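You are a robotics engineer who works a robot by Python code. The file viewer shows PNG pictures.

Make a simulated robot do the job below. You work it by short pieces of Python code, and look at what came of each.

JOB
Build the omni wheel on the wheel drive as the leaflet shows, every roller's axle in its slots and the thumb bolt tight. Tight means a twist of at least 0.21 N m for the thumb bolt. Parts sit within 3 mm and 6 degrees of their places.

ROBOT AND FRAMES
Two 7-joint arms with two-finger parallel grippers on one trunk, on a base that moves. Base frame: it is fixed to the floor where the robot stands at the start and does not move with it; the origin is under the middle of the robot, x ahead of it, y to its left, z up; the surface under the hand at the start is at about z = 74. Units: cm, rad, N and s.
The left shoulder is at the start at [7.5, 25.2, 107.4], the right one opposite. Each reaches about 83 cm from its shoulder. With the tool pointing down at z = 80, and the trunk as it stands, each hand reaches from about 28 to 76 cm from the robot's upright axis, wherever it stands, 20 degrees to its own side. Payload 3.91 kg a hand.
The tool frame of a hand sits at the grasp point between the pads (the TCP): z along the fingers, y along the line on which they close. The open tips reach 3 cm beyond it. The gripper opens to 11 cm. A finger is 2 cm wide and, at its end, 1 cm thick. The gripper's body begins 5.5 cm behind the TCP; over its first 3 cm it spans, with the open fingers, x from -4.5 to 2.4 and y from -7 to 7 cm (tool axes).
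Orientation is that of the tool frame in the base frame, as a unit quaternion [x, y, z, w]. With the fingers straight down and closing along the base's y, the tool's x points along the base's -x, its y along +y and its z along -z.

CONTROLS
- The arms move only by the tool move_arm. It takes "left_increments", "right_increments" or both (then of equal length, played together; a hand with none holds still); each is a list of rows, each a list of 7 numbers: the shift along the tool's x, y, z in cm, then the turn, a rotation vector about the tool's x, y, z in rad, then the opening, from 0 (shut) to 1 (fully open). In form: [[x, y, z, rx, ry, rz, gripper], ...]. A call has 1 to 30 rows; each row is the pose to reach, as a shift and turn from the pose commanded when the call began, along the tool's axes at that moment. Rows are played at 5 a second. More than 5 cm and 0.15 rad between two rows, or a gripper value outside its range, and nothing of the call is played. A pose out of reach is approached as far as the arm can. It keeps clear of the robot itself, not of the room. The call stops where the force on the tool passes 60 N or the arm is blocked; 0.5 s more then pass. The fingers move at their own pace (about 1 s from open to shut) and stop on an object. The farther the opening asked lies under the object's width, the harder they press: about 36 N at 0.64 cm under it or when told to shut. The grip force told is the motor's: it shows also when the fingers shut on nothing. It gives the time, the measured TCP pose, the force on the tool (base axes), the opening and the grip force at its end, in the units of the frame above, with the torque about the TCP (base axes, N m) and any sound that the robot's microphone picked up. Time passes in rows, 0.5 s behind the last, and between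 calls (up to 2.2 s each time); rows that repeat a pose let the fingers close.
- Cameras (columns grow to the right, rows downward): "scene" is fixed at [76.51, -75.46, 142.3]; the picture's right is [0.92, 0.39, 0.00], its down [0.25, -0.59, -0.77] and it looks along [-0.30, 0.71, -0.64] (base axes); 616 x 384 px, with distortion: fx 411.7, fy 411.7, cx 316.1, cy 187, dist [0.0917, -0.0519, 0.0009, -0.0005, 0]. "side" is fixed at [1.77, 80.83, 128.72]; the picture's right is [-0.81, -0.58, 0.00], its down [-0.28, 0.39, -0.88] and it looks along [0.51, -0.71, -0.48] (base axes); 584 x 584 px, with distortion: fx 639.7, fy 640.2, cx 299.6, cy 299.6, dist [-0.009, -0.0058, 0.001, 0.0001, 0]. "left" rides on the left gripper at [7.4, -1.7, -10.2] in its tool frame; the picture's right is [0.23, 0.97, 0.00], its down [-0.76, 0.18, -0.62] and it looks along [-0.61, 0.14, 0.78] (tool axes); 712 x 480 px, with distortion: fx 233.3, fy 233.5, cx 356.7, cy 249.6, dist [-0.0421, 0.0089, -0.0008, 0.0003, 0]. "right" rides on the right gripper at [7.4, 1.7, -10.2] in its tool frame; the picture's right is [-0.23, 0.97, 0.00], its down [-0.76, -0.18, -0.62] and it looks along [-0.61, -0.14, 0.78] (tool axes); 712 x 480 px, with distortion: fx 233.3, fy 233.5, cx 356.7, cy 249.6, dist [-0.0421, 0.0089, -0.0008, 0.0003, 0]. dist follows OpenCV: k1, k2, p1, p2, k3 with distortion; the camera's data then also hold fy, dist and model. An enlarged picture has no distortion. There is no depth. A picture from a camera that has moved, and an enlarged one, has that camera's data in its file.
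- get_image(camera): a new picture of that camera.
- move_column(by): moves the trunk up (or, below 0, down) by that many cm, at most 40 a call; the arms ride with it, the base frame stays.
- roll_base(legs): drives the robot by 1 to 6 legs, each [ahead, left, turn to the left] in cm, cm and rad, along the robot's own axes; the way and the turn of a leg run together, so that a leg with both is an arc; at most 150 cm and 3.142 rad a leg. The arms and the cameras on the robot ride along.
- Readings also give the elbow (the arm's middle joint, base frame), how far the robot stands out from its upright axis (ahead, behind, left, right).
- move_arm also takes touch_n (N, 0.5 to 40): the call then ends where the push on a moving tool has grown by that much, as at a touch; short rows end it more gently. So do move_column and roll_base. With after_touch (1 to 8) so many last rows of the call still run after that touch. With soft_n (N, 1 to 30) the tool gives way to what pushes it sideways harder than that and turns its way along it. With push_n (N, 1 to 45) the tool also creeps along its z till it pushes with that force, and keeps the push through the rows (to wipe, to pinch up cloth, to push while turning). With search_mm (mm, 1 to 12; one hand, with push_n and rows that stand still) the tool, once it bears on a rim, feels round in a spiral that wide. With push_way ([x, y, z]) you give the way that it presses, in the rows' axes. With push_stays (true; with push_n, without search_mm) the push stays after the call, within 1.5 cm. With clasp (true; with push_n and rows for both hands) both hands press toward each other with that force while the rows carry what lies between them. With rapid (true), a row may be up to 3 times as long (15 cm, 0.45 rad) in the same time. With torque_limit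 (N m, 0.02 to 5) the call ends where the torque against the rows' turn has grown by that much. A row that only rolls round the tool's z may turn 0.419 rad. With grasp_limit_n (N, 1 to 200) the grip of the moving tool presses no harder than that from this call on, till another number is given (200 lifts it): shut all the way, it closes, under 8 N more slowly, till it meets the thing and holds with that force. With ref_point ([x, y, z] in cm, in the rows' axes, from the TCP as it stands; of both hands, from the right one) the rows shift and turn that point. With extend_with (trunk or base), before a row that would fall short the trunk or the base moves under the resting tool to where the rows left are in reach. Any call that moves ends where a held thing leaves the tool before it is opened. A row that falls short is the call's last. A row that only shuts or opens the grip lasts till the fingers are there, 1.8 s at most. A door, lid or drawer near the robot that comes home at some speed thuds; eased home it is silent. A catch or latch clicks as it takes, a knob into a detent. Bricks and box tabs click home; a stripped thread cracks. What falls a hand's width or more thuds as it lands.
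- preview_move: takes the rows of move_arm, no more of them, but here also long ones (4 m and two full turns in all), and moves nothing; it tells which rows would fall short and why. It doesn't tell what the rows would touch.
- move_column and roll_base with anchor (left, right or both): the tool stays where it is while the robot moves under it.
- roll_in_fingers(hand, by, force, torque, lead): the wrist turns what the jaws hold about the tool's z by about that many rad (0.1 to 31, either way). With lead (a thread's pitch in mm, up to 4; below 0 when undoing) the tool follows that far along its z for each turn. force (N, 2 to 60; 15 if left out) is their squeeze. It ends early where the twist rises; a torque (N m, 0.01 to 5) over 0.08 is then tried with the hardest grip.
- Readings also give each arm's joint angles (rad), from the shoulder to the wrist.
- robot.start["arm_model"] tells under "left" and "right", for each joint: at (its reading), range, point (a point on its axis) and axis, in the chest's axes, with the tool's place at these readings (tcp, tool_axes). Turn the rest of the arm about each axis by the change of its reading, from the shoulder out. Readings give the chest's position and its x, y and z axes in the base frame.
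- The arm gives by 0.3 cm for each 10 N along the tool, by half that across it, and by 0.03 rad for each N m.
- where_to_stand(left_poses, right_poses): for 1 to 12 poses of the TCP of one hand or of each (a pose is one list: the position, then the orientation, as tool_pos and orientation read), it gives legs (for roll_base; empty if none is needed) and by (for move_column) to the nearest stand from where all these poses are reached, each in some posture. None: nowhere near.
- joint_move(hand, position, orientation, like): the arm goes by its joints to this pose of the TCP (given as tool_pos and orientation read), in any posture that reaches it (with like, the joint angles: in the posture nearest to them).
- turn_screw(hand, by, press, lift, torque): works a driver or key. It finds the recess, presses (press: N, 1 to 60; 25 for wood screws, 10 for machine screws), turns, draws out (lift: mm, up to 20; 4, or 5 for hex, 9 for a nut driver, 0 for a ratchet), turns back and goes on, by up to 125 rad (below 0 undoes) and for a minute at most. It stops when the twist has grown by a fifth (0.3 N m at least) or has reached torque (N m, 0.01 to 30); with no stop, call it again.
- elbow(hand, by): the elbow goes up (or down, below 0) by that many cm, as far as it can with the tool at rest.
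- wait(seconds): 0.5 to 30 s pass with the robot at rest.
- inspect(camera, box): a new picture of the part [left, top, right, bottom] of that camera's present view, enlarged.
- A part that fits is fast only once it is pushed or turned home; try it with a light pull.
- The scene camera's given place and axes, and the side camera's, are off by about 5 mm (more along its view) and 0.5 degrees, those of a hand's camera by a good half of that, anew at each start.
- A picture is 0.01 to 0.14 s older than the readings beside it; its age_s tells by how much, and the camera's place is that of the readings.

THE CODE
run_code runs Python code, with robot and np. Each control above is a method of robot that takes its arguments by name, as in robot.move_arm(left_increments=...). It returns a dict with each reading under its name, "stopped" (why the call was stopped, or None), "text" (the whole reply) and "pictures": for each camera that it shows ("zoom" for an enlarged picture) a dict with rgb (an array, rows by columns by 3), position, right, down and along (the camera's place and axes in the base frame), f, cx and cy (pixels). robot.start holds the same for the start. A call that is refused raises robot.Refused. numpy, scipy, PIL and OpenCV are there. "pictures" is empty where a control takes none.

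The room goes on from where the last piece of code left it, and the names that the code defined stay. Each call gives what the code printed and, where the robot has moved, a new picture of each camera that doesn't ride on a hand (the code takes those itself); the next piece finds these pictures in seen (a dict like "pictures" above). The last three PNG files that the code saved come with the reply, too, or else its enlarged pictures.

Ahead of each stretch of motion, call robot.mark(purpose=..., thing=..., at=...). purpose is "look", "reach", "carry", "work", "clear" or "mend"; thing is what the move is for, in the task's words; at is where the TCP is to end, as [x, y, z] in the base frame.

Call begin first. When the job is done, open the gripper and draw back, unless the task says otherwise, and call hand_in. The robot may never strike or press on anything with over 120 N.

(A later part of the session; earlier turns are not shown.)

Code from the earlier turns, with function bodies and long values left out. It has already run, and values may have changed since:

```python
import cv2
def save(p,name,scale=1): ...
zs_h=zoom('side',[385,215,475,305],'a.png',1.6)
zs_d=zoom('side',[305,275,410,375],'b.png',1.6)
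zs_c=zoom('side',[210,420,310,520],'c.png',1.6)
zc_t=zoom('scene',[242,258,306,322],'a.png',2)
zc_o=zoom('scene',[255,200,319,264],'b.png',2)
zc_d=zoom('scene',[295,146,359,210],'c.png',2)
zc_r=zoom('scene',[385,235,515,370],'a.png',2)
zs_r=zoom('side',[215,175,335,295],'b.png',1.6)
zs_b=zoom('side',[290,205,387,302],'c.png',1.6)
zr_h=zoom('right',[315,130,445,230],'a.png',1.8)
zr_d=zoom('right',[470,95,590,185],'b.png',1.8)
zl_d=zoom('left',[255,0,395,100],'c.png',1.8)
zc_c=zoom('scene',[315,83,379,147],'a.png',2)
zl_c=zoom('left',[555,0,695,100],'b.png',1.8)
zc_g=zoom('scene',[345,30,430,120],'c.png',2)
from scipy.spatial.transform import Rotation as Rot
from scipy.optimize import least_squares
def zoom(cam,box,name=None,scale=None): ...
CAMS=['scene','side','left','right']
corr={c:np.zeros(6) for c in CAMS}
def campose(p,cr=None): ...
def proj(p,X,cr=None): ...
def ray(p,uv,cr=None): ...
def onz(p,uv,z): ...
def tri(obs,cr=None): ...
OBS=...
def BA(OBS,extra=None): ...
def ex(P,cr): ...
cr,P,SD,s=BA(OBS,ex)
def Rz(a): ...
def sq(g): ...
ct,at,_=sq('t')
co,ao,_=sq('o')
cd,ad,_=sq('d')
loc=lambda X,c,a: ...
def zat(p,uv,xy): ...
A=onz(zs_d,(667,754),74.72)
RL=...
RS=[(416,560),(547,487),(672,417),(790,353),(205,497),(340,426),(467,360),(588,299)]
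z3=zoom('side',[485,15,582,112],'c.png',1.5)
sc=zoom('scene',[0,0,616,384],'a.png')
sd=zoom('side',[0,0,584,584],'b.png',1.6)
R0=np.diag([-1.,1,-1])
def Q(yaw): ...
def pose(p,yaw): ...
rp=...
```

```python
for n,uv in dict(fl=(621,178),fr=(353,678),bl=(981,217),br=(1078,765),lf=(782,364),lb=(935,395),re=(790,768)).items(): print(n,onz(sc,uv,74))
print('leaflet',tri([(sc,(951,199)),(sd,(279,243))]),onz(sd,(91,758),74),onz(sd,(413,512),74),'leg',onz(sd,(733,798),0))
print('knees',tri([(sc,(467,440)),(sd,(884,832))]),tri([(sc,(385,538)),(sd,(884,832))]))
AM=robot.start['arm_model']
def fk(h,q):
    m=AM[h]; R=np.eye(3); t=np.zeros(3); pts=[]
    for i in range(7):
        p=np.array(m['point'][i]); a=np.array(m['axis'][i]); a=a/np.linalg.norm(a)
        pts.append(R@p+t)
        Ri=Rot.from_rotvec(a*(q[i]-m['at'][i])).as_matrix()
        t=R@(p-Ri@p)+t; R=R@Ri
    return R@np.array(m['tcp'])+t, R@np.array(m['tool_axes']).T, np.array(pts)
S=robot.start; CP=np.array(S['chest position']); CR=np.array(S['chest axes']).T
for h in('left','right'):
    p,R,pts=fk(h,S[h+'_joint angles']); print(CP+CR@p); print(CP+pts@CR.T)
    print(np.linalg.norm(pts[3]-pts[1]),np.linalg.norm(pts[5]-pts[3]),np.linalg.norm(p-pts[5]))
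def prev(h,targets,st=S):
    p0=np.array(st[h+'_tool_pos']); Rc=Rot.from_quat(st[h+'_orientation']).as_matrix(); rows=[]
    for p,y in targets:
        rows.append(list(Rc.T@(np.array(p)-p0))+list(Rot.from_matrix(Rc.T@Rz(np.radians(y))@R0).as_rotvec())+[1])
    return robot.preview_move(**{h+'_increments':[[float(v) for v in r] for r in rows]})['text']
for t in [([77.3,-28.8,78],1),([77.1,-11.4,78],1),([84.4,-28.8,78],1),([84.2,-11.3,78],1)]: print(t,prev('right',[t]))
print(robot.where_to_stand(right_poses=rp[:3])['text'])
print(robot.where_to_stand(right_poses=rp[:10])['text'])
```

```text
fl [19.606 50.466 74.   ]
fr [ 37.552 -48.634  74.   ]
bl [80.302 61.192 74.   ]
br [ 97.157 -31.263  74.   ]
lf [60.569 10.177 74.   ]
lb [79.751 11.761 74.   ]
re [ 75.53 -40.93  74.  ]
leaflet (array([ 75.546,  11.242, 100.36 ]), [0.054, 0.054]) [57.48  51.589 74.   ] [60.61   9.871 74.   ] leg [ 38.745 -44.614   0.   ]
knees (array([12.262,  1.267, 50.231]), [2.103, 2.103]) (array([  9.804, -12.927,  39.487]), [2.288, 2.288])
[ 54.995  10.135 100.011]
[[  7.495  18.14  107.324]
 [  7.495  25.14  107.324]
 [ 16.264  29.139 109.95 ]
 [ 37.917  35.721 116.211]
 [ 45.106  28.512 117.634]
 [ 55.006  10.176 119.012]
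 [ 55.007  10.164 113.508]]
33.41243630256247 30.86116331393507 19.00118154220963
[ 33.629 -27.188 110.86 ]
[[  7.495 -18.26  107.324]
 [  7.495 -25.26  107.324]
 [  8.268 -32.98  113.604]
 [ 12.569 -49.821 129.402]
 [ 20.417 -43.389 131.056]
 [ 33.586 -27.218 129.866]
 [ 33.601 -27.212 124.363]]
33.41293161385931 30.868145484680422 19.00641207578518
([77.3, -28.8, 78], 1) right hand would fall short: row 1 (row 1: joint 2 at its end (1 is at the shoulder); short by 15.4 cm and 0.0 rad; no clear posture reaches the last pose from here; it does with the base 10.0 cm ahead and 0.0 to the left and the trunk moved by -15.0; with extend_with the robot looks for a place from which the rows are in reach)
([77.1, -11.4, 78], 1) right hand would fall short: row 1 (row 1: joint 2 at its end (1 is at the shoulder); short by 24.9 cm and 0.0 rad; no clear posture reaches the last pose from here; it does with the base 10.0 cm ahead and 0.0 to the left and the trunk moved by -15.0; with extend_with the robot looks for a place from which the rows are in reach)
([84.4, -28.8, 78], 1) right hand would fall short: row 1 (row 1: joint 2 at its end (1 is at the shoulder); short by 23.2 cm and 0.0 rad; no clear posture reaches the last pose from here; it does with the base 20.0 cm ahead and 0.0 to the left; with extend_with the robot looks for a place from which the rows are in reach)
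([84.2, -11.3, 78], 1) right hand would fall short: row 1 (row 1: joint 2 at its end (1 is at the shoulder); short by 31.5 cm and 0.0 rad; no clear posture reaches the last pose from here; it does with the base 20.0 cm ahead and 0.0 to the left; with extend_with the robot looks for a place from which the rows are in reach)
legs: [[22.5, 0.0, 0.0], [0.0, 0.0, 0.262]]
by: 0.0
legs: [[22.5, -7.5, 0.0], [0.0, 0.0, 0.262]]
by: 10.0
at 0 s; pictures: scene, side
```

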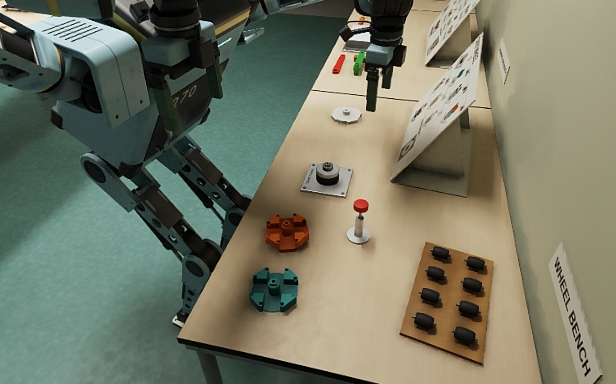

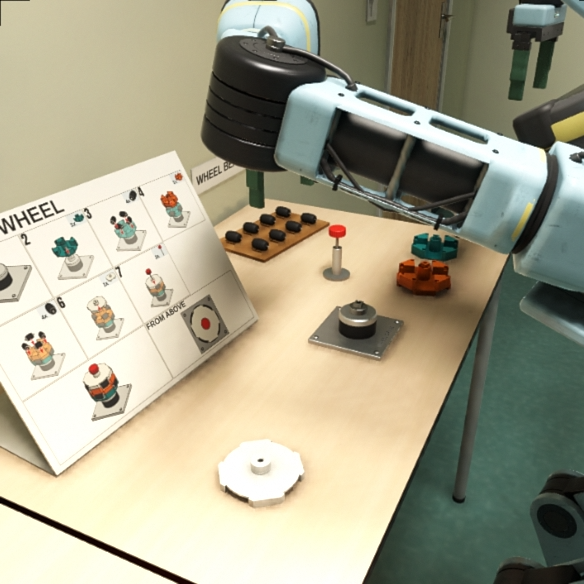

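```python
for q4 in (0.035,0.2,0.4,0.6,0.8,2.2,2.3,2.4,2.513):
    q=np.array(AM['right']['at']); q[3]=q4; pts=fk('right',q)[2]; print(q4,np.linalg.norm(pts[5]-pts[1]))
D=np.array([45.12,3.79])
KP={'r_far1':([84.4,-28.8,78],1),'r_far2':([84.2,-11.3,78],1),'r_far2h':([84.2,-11.3,86],1),'teal':([48.9,-33.1,78],20.6),'tealh':([48.9,-33.1,85],20.6),'or':([44.3,-18.5,79],29),'orh':([44.3,-18.5,84],29),'orh2':([44.5,-10,90],29),'bolt':([59.2,-11.8,85],10),'boltup':([45.1,3.8,100],10),'hub':([45.1,3.8,83],10)}
for k,y in [(10.26,100.26),(100.26,10.26),(190.26,100.26),(280.26,10.26),(190.27,-79.7),(10.27,-79.7),(55.26,-34.7),(145.26,55.3),(235.26,-34.7),(325.26,55.3)]:
    KP['s%.2f'%k]=(list(D+4.02*np.array([np.cos(np.radians(k)),np.sin(np.radians(k))]))+[84],y)
def test(bx,by,hd,items,h='right'):
    out={}
    for k,(p,y) in items.items():
        pl=Rz(np.radians(-hd))@(np.array(p)-[bx,by,0])
        r=robot.where_to_stand(**{h+'_poses':[pose(pl,y-hd)]})
        if r.get('legs') or r.get('by'): out[k]=(r.get('legs'),r.get('by'))
    return out
import time
for c in [(6,-3,30),(8,-4,30),(10,-1,20),(12,-3,20),(3,-6,40)]:
    t=time.time(); print(c,np.array(c[:2])+(Rz(np.radians(c[2]))@[7.5,-25.2,0])[:2],test(*c,KP),test(*c,{'cov':([37.9,37.5,78],0),'cd':([45.1,3.8,88],0)},'left'),time.time()-t)
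```

```text
0.035 64.09500884768407
0.2 64.2797873932133
0.4 63.91856881603152
0.6 62.919723537102506
0.8 61.293281705639
2.2 34.45498454383338
2.3 31.707999278442852
2.4 28.883876206604665
2.513 25.609534586593394
(6, -3, 30) [ 25.095 -21.074] {'r_far1': ([[7.5, -7.5, 0.0]], 0.0), 'r_far2': ([[7.5, -7.5, 0.0]], 0.0), 'r_far2h': ([[7.5, -7.5, 0.0]], 0.0), 'or': ([], 10.0), 'orh': ([], 10.0), 'orh2': ([], 10.0)} {} 2.9781346321105957
(8, -4, 30) [ 27.095 -22.074] {'r_far1': ([[7.5, -7.5, 0.0]], 0.0), 'r_far2': ([[7.5, -7.5, 0.0]], 0.0), 'r_far2h': ([[7.5, 0.0, 0.0]], 0.0), 'tealh': ([], 10.0), 'or': ([], 10.0), 'orh': ([[-7.5, 7.5, 0.0]], 0.0), 'orh2': ([[-7.5, 0.0, 0.0]], 0.0)} {} 2.7743289470672607
(10, -1, 20) [ 25.667 -22.115] {'r_far1': ([[7.5, -7.5, 0.0]], 0.0), 'r_far2': ([[7.5, 0.0, 0.0]], -10.0), 'r_far2h': ([[7.5, -7.5, 0.0]], 0.0), 'or': ([], 10.0), 'orh': ([], 10.0), 'orh2': ([], 10.0)} {} 2.7981033325195312
(12, -3, 20) [ 27.667 -24.115] {'r_far1': ([[7.5, 0.0, 0.0]], 0.0), 'r_far2': ([[7.5, 0.0, 0.0]], 0.0), 'r_far2h': ([[7.5, 0.0, 0.0]], 0.0), 'teal': ([], 10.0), 'tealh': ([], 10.0), 'or': ([], 10.0), 'orh': ([[-7.5, -7.5, 0.0]], 0.0), 'orh2': ([], 10.0)} {} 2.7951338291168213
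(3, -6, 40) [ 24.944 -20.483] {'r_far1': ([[7.5, -7.5, 0.0]], 0.0), 'r_far2': ([[7.5, -7.5, 0.0]], 0.0), 'r_far2h': ([[7.5, -7.5, 0.0]], 0.0), 'or': ([], 10.0), 'orh': ([], 10.0), 'orh2': ([], 10.0)} {'cd': ([[0.0, -7.5, 0.0]], 0.0)} 2.9567325115203857
at 0 s; pictures: scene, side
```

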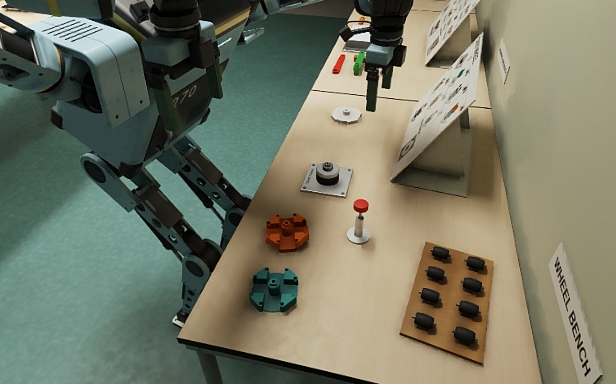

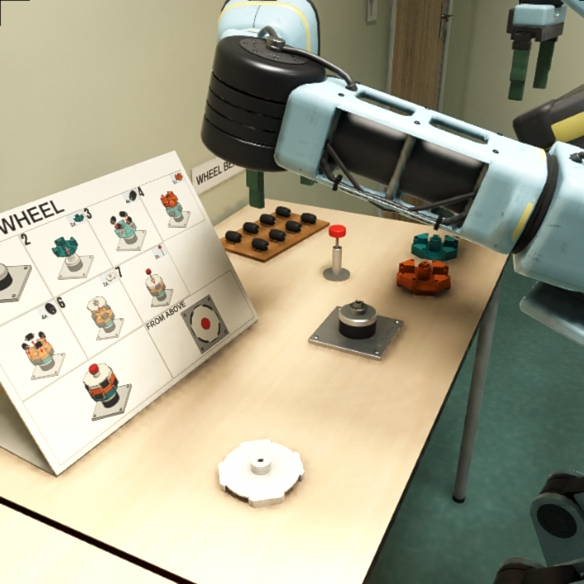

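```python
def ik(h,p,R,cp,cr_,q0,w=0.02,qref=None):
    rg=np.array(AM[h]['range']); pl=cr_.T@(np.array(p)-cp); Rl=cr_.T@R
    qref=q0 if qref is None else qref
    def f(q):
        a,B,_=fk(h,q); return np.r_[(a-pl),20*Rot.from_matrix(Rl.T@B).as_rotvec(),w*(q-qref)]
    s=least_squares(f,np.clip(q0,rg[:,0]+1e-3,rg[:,1]-1e-3),bounds=(rg[:,0],rg[:,1]),max_nfev=60)
    return s.x,np.linalg.norm(s.fun[:6]),cp+cr_@fk(h,s.x)[2][3]
B=np.array([0,-1.3,0]); Rb=Rz(np.radians(25)); cpA=B+Rb@CP; crA=Rb@CR
qref=np.array([1.6,0.8,1.2,1.6,-1.5,-1.6,0.])
print(fk('right',[2.412,0.412,1.644,1.489,-1.834,-1.635,-1.077])[:2])
rng=np.random.default_rng(0); rg=np.array(AM['right']['range'])
for name,(p,y) in {'teal':([48.9,-33.1,86],20.6),'r':([77.2,-20,78],1),'hub':([45.1,3.8,83],10)}.items():
    sols=[]
    for i in range(25):
        q,e,el=ik('right',p,Rz(np.radians(y))@R0,cpA,crA,rng.uniform(rg[:,0],rg[:,1]))
        if e<.05: sols.append(np.r_[q,el])
    sols=np.array(sols); print(name); print(sols[np.argsort(sols[:,-1])])
```

```text
(array([ 29.708, -67.252,   0.007]), array([[-0.648,  0.49 ,  0.583],
       [ 0.702,  0.681,  0.209],
       [-0.294,  0.545, -0.785]]))
teal
[[  0.107   1.044   0.711   2.226   1.293  -2.007   0.375  26.047 -49.847  92.757]
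 [  1.698  -0.203   1.311   2.226   1.815   1.947   1.297  43.544  -4.61   94.402]
 [ -0.062   1.128   0.793   2.226  -1.785   1.888  -2.734  25.704 -51.373  96.027]
 [ -0.118   1.15    0.826   2.226   1.372  -1.854   0.415  25.634 -51.731  96.984]
 [ -0.342   1.218   0.97    2.226   1.424  -1.741   0.435  25.513 -52.671 100.234]
 [ -0.68    1.274   1.221   2.226   1.479  -1.612   0.45   25.559 -53.273 103.998]
 [ -0.842   1.288   1.348   2.226  -1.641   1.561  -2.687  25.635 -53.375 105.513]
 [  2.334  -0.206   1.82    2.226   1.527   1.283   1.231  45.321  -3.671 113.605]
 [  1.16    1.946  -0.913   2.225   1.661  -1.177   0.45   27.103 -51.661 116.545]
 [  1.148   1.949  -0.905   2.226  -1.478   1.171  -2.691  27.141 -51.602 116.702]
 [  2.458  -0.169   1.917   2.226  -1.675  -1.147  -1.9    45.056  -5.07  117.361]
 [  0.804   2.093  -0.714   2.226  -1.369   0.953  -2.728  28.663 -48.714 122.305]
 [  0.511   2.311  -0.638   2.226   1.981  -0.67    0.29   31.295 -43.013 128.343]
 [  2.967   0.137   2.282   2.225   1.003   0.543   1.518  41.285 -17.42  130.48 ]
 [  2.967   0.137   2.282   2.225   1.003   0.543   1.518  41.285 -17.42  130.48 ]
 [  2.967   0.137   2.282   2.226  -2.138  -0.543  -1.625  41.283 -17.415 130.481]]
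r
[[  1.532   0.643  -0.477   0.865   0.756  -1.73    0.308  47.47  -27.846  94.294]
 [  1.637   0.747  -0.842   0.865   1.059  -1.618   0.395  47.975 -29.933  97.01 ]
 [  1.681   0.772  -0.964   0.865  -1.992   1.579  -2.727  48.148 -30.377  97.961]
 [  1.708   0.784  -1.035   0.865  -1.941   1.557  -2.717  48.249 -30.587  98.52 ]
 [  1.894  -0.      1.479   0.865   1.803   1.493   2.697  48.169  -9.993 100.104]
 [  1.843   0.821  -1.363   0.865   1.426  -1.451   0.452  48.703 -31.13  101.103]
 [  1.875   0.825  -1.437   0.865   1.474  -1.427   0.455  48.802 -31.159 101.678]
 [  1.903   0.827  -1.501   0.865   1.517  -1.407   0.457  48.889 -31.157 102.178]
 [  1.942   0.827  -1.588   0.865  -1.566   1.378  -2.684  49.007 -31.112 102.858]
 [ -1.152   2.316   1.444   0.865   1.648  -1.343   0.456  49.149 -31.006 103.698]
 [  2.078   0.022   1.901   0.866  -1.755  -1.293  -0.45   49.002 -10.244 104.916]
 [  2.093   0.807  -1.939   0.865   1.815  -1.265   0.443  49.458 -30.505 105.537]
 [  2.127   0.797  -2.02    0.865   1.874  -1.239   0.435  49.56  -30.253 106.152]
 [  2.125   0.041   2.017   0.865   1.266   1.239   2.707  49.231 -10.72  106.18 ]
 [  2.135   0.046   2.041   0.865   1.241   1.228   2.71   49.277 -10.836 106.432]
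 [  2.193   0.769  -2.191   0.865  -1.137   1.184  -2.729  49.768 -29.575 107.417]
 [ -0.776   2.555   0.319   0.865   2.604  -1.001   0.228  50.376 -25.142 111.389]]
hub
[[  1.445   0.55   -0.954   2.084   1.146  -2.007   1.52   45.885 -24.684  90.135]
 [  1.445   0.55   -0.954   2.084   1.146  -2.007   1.52   45.885 -24.684  90.135]
 [  1.445   0.55   -0.954   2.084   1.146  -2.007   1.52   45.885 -24.684  90.135]
 [  1.445   0.55   -0.954   2.084   1.146  -2.007   1.52   45.885 -24.684  90.135]
 [  1.522   0.592  -1.046   2.084   1.201  -1.931   1.554  46.924 -25.405  92.172]
 [  1.71    0.659  -1.268   2.084   1.307  -1.762   1.612  48.759 -26.428  96.927]
 [  1.908   0.689  -1.496   2.084  -1.744   1.598  -1.493  49.912 -26.687 101.693]
 [  2.147   0.677  -1.772   2.084   1.497  -1.4     1.673  50.492 -26.106 107.433]
 [  2.438   0.584  -2.114   2.084  -1.507   1.13   -1.467  49.881 -23.816 114.938]
 [ -0.687   2.566   1.008   2.084  -1.497   1.112  -1.468  49.787 -23.61  115.402]
 [ -0.687   2.566   1.008   2.084  -1.497   1.112  -1.468  49.787 -23.61  115.402]
 [ -0.687   2.566   1.008   2.084  -1.497   1.112  -1.468  49.787 -23.61  115.402]
 [ -0.687   2.566   1.008   2.084   1.644  -1.112   1.673  49.786 -23.611 115.406]
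 [ -0.687   2.566   1.008   2.084   1.644  -1.112   1.673  49.786 -23.611 115.406]
 [ -0.687   2.566   1.007   2.084   1.644  -1.112   1.673  49.786 -23.611 115.407]
 [  2.693   0.393  -2.433   2.084   1.832  -0.818   1.613  47.21  -19.238 122.444]
 [  2.735   0.344  -2.489   2.084  -1.257   0.753  -1.555  46.395 -18.041 123.778]]
at 0 s; pictures: none, as the robot has not moved
```

```python
ST={'r':S}
def show(r,h='right'):
    ST['r']=r
    Rm=Rot.from_quat(r[h+'_orientation']).as_matrix()@R0.T
    e=Rot.from_matrix(Rm).as_euler('zxy',degrees=True)
    print('t',r['time_s'],'stop',r['stopped'],'pos',r[h+'_tool_pos'],'yaw,tx,ty',e.round(2),'F',r[h+'_contact_force'],'T',r[h+'_torque'],'w',r[h+'_gripper_width'],'g',r[h+'_grasp_force'])
    print('   q',r[h+'_joint angles'],'elb',r[h+'_elbow'],'base',r['robot x, y, heading'],'chest',r['chest position'])
    extra=[l for l in r['text'].split('\n') if not l.startswith(('left_','right_','time_s','trunk travel','robot x','stands','chest'))]
    if extra: print('   ',extra)
    return r
robot.mark(purpose='reach',thing='teal hub',at=[48.87,-33.12,77.8])
r=show(robot.roll_base(legs=[[3.2,0.9,0.262]]))
print(r['text'])
cpA=np.array(r['chest position']); crA=np.array(r['chest axes']).T
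print('shoulder',cpA+crA@[2,-25.2,0])
qq,e,el=ik('right',[48.87,-33.12,86],Rz(np.radians(20.6))@R0,cpA,crA,np.array([2.1,1.7,-1.7,2.2,-1.6,1.5,-2.69])); print(qq,e,el)
q0=np.array(r['right_joint angles'])
for t in np.linspace(0,1,9):
    p,Rr,pts=fk('right',q0+(qq-q0)*t); print(cpA+crA@p,(crA@Rr)[:,2],cpA+crA@pts[3])
print(prev('right',[([48.87,-33.12,86],20.6),([48.87,-33.12,78],20.6),([48.87,-33.12,86],20.6),([45.1,3.8,86],10),([45.1,3.8,83],10),([45.1,3.8,90],10),([77,-17,90],1),([77,-17,78],1)],r))
```

```text
t 1.6 stop None pos [42.44, -16.21, 110.87] yaw,tx,ty [14.95 -0.01  0.11] F [-0.2, -0.7, -0.6] T [-0.02, -0.01, 0.03] w 10.97 g 0.1
   q [0.428, 2.257, 0.675, 2.197, -0.744, 1.511, -2.253] elb [28.09, -43.54, 129.43] base [3.25, 1.27, 0.258] chest [8.6, 2.89, 108.47]
time_s: 1.6
left_tool_pos: [53.47, 25.32, 100.1]
left_orientation: [-0.13, 0.992, 0.001, 0.0]
left_contact_force: [0.4, -0.2, 1.4]
left_torque: [-0.04, 0.0, -0.01]
left_gripper_width: 10.99
left_grasp_force: 0.0
left_joint angles: [2.412, 0.412, -1.646, 1.489, 1.834, -1.635, 1.077]
left_elbow: [30.28, 45.75, 116.07]
right_tool_pos: [42.44, -16.21, 110.87]
right_orientation: [-0.13, 0.991, 0.0, -0.001]
right_contact_force: [-0.2, -0.7, -0.6]
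right_torque: [-0.02, -0.01, 0.03]
right_gripper_width: 10.97
right_grasp_force: 0.1
right_joint angles: [0.428, 2.257, 0.675, 2.197, -0.744, 1.511, -2.253]
right_elbow: [28.09, -43.54, 129.43]
trunk travel left (down, up): [-33.7, 17.7]
robot x, y, heading: [3.25, 1.27, 0.258]
stands out: [60.0, 30.9, 42.6, 57.6]
chest position: [8.6, 2.89, 108.47]
chest axes: [[0.8234, 0.2201, -0.523], [-0.2584, 0.966, -0.0002], [0.5052, 0.1353, 0.8523]]
shoulder [ 16.758 -21.013 107.429]
[ 2.133  1.655 -1.664  2.202 -1.62   1.505 -2.691] 1.0026993752267275e-06 [ 25.568 -53.24  107.15 ]
[ 42.503 -16.123 110.961] [ 0.002  0.002 -1.   ] [ 28.009 -43.423 129.51 ]
[ 44.772 -22.108 110.086] [ 0.06   0.008 -0.998] [ 24.562 -46.476 127.605]
[ 45.961 -27.566 108.137] [ 0.089  0.022 -0.996] [ 21.893 -49.118 124.751]
[ 46.507 -31.829 105.064] [ 0.095  0.043 -0.994] [ 20.195 -51.23  121.264]
[ 46.824 -34.519 101.154] [ 0.084  0.067 -0.994] [ 19.559 -52.74  117.52 ]
[ 47.175 -35.6    96.88 ] [ 0.061  0.083 -0.995] [ 19.961 -53.632 113.911]
[ 47.65  -35.361  92.717] [ 0.034  0.083 -0.996] [ 21.263 -53.947 110.801]
[ 48.23  -34.323  89.024] [ 0.011  0.057 -0.998] [ 23.232 -53.774 108.483]
[ 48.871 -33.118  86.001] [ 0. -0. -1.] [ 25.568 -53.24  107.15 ]
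every row is in reach
at 2 s; pictures: scene, side
```

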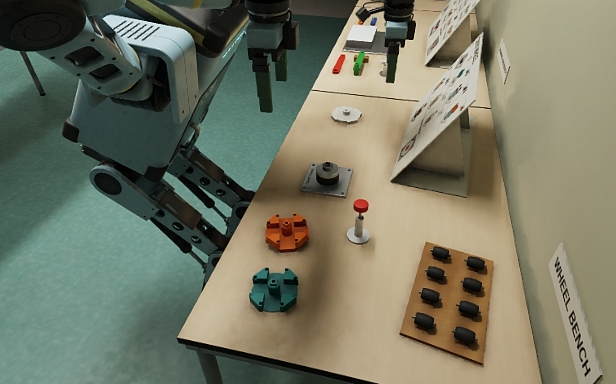

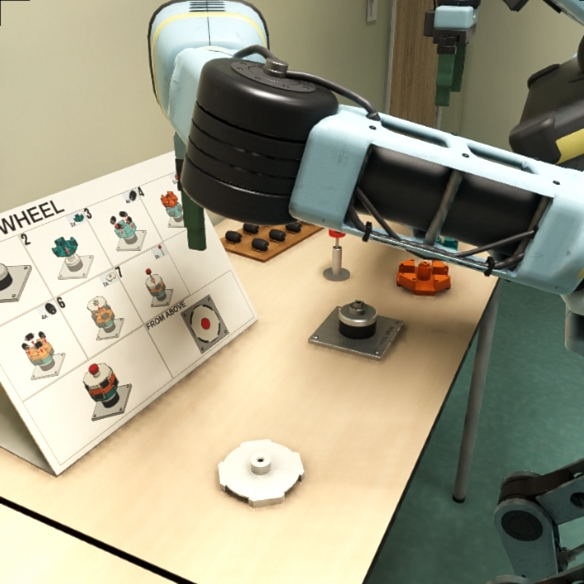

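```python
INTR={'scene':(411.7,411.7,316.1,187,[0.0917,-0.0519,0.0009,-0.0005,0],616,384),'side':(639.7,640.2,299.6,299.6,[-0.009,-0.0058,0.001,0.0001,0],584,584),'left':(233.3,233.5,356.7,249.6,[-0.0421,0.0089,-0.0008,0.0003,0],712,480)}
INTR['right']=INTR['left']
def tool(h='right',r=None):
    r=ST['r'] if r is None else r
    return np.array(r[h+'_tool_pos']),Rot.from_quat(r[h+'_orientation']).as_matrix()
def look(cam,X,half,name=None,scale=None):
    p=robot.get_image(camera=cam)['pictures'][cam]; p['cam']=cam
    C,R=campose(p); Y=(np.array(X,float)-C)@R; fx,fy,cx,cy,d,W,H=INTR[cam]
    uv=cv2.projectPoints(Y[None],np.zeros(3),np.zeros(3),np.array([[fx,0,cx],[0,fy,cy],[0,0,1]]),np.array(d))[0].ravel()
    hp=max(half*fx/Y[2],H/12.)
    u=np.clip(uv[0],hp,W-hp); v=np.clip(uv[1],hp,H-hp)
    z=zoom(cam,[u-hp,v-hp,u+hp,v+hp],name,scale); z['st']=ST['r']; return z
for z in (zr_h,zr_d,zl_d,zl_c,z3,zc_g): z['st']=S
p,R=tool()
k1_c=look('scene',p+[0,0,3],8,'a.png'); k1_s=look('side',p+[0,0,3],8,'b.png',2)
k1_r=look('right',[46.5,-25,76],12,'c.png')
print({k:v for k,v in k1_r.items() if k not in('rgb','st')})
for z in (zr_h,k1_r):
    p,R=tool('right',z['st']); print(R.T@(z['position']-p),(R.T@np.array([z['right'],z['down'],z['along']]).T).T.round(4).tolist())
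print(repr(r['right_tool_pos']),repr(r['right_orientation']))
```

```text
{'position': array([ 34.81, -16.45, 121.19]), 'right': array([-0.032,  1.   ,  0.002]), 'down': array([0.781, 0.024, 0.624]), 'along': array([ 0.624,  0.021, -0.781]), 'f': 821.6, 'cx': 536.4, 'cy': 620.5, 'age_s': 0.046, 'cam': 'right', 's': 2}
[  7.38    1.729 -10.433] [[-0.2279, 0.9737, -0.0026], [-0.7615, -0.1799, -0.6227], [-0.6068, -0.1399, 0.7825]]
[  7.454   1.739 -10.305] [[-0.2265, 0.974, -0.0017], [-0.7596, -0.1777, -0.6257], [-0.6097, -0.1404, 0.7802]]
[42.44, -16.21, 110.87] [-0.13, 0.991, 0.0, -0.001]
at 2 s; pictures: a.png, b.png, c.png
```

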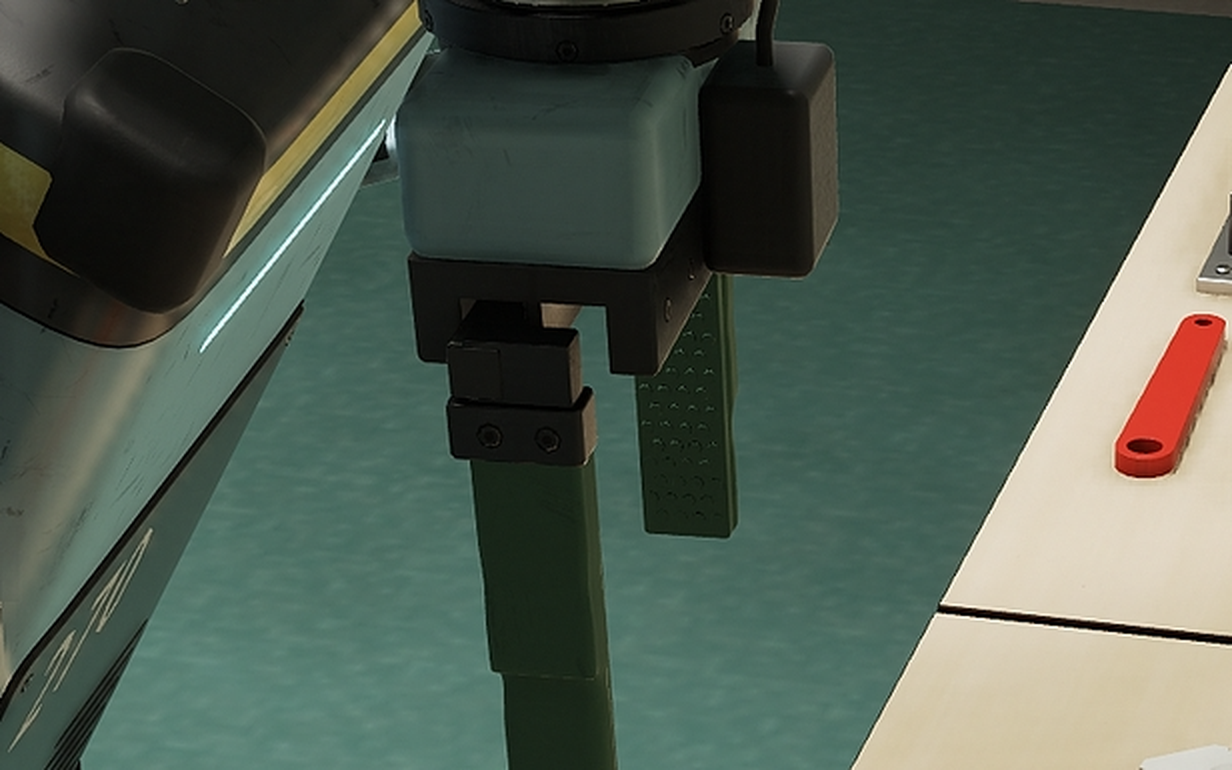

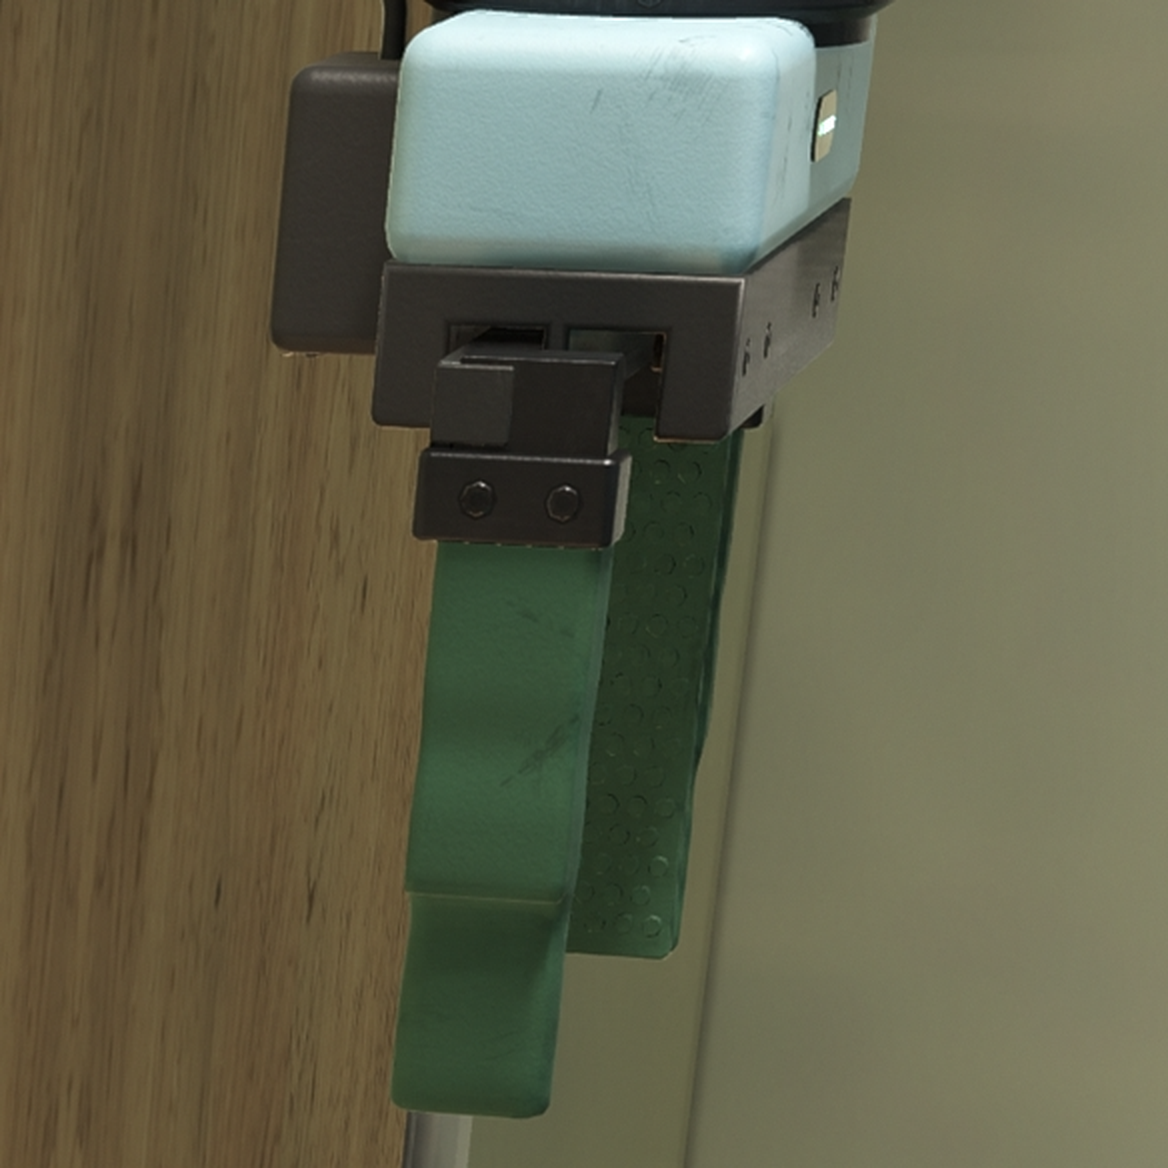

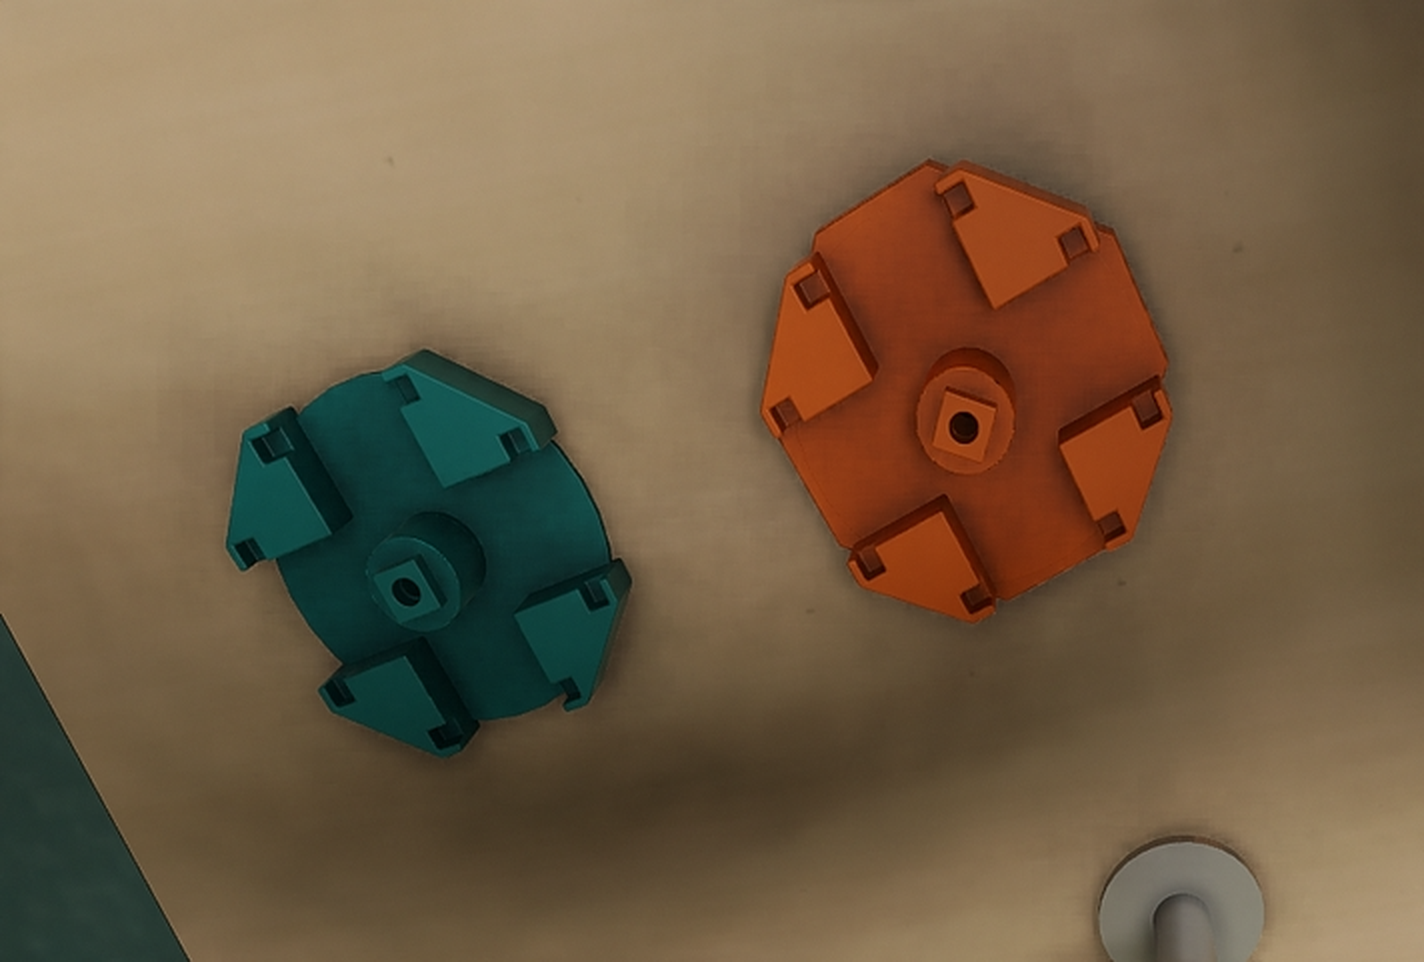

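```python
k1_d=look('right',[45.1,3.8,77],9)
CMD={}
r=show(robot.joint_move(hand='right',position=[48.87,-33.12,84.0],orientation=[float(v) for v in Q(20.6)],like=[float(v) for v in qq]))
CMD['right']=[np.array([48.87,-33.12,84.0]),Rz(np.radians(20.6))@R0,11.0]
p,R=tool()
k2_c=look('scene',[48.87,-33.12,80],9,'a.png'); k2_r=look('right',[48.87,-33.12,78],7,'b.png',2)
save(k1_d,'c.png',2)
for z in (k2_r,):
    p,R=tool('right',z['st']); print(R.T@(z['position']-p),(R.T@np.array([z['right'],z['down'],z['along']]).T).T.round(4).tolist())
    p,R=CMD['right'][:2]; print(R.T@(z['position']-p),(R.T@np.array([z['right'],z['down'],z['along']]).T).T.round(4).tolist())
```

```text
t 6.6 stop None pos [48.96, -33.08, 83.96] yaw,tx,ty [20.39 -0.25  0.07] F [-0.3, -0.2, 0.1] T [0.02, -0.01, 0.03] w 10.97 g 0.1
   q [1.986, 1.648, -1.574, 2.197, -1.646, 1.452, -2.681] elb [25.67, -53.11, 106.91] base [3.26, 1.28, 0.258] chest [8.73, 2.83, 108.07]
[  7.53    1.621 -10.306] [[-0.2273, 0.9738, -0.0029], [-0.7614, -0.1795, -0.6229], [-0.6071, -0.1395, 0.7822]]
[  7.398   1.691 -10.28 ] [[-0.2308, 0.973, 0.0012], [-0.7624, -0.1801, -0.6215], [-0.6045, -0.1444, 0.7833]]
at 7 s; pictures: scene, side, a.png, b.png, c.png
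```

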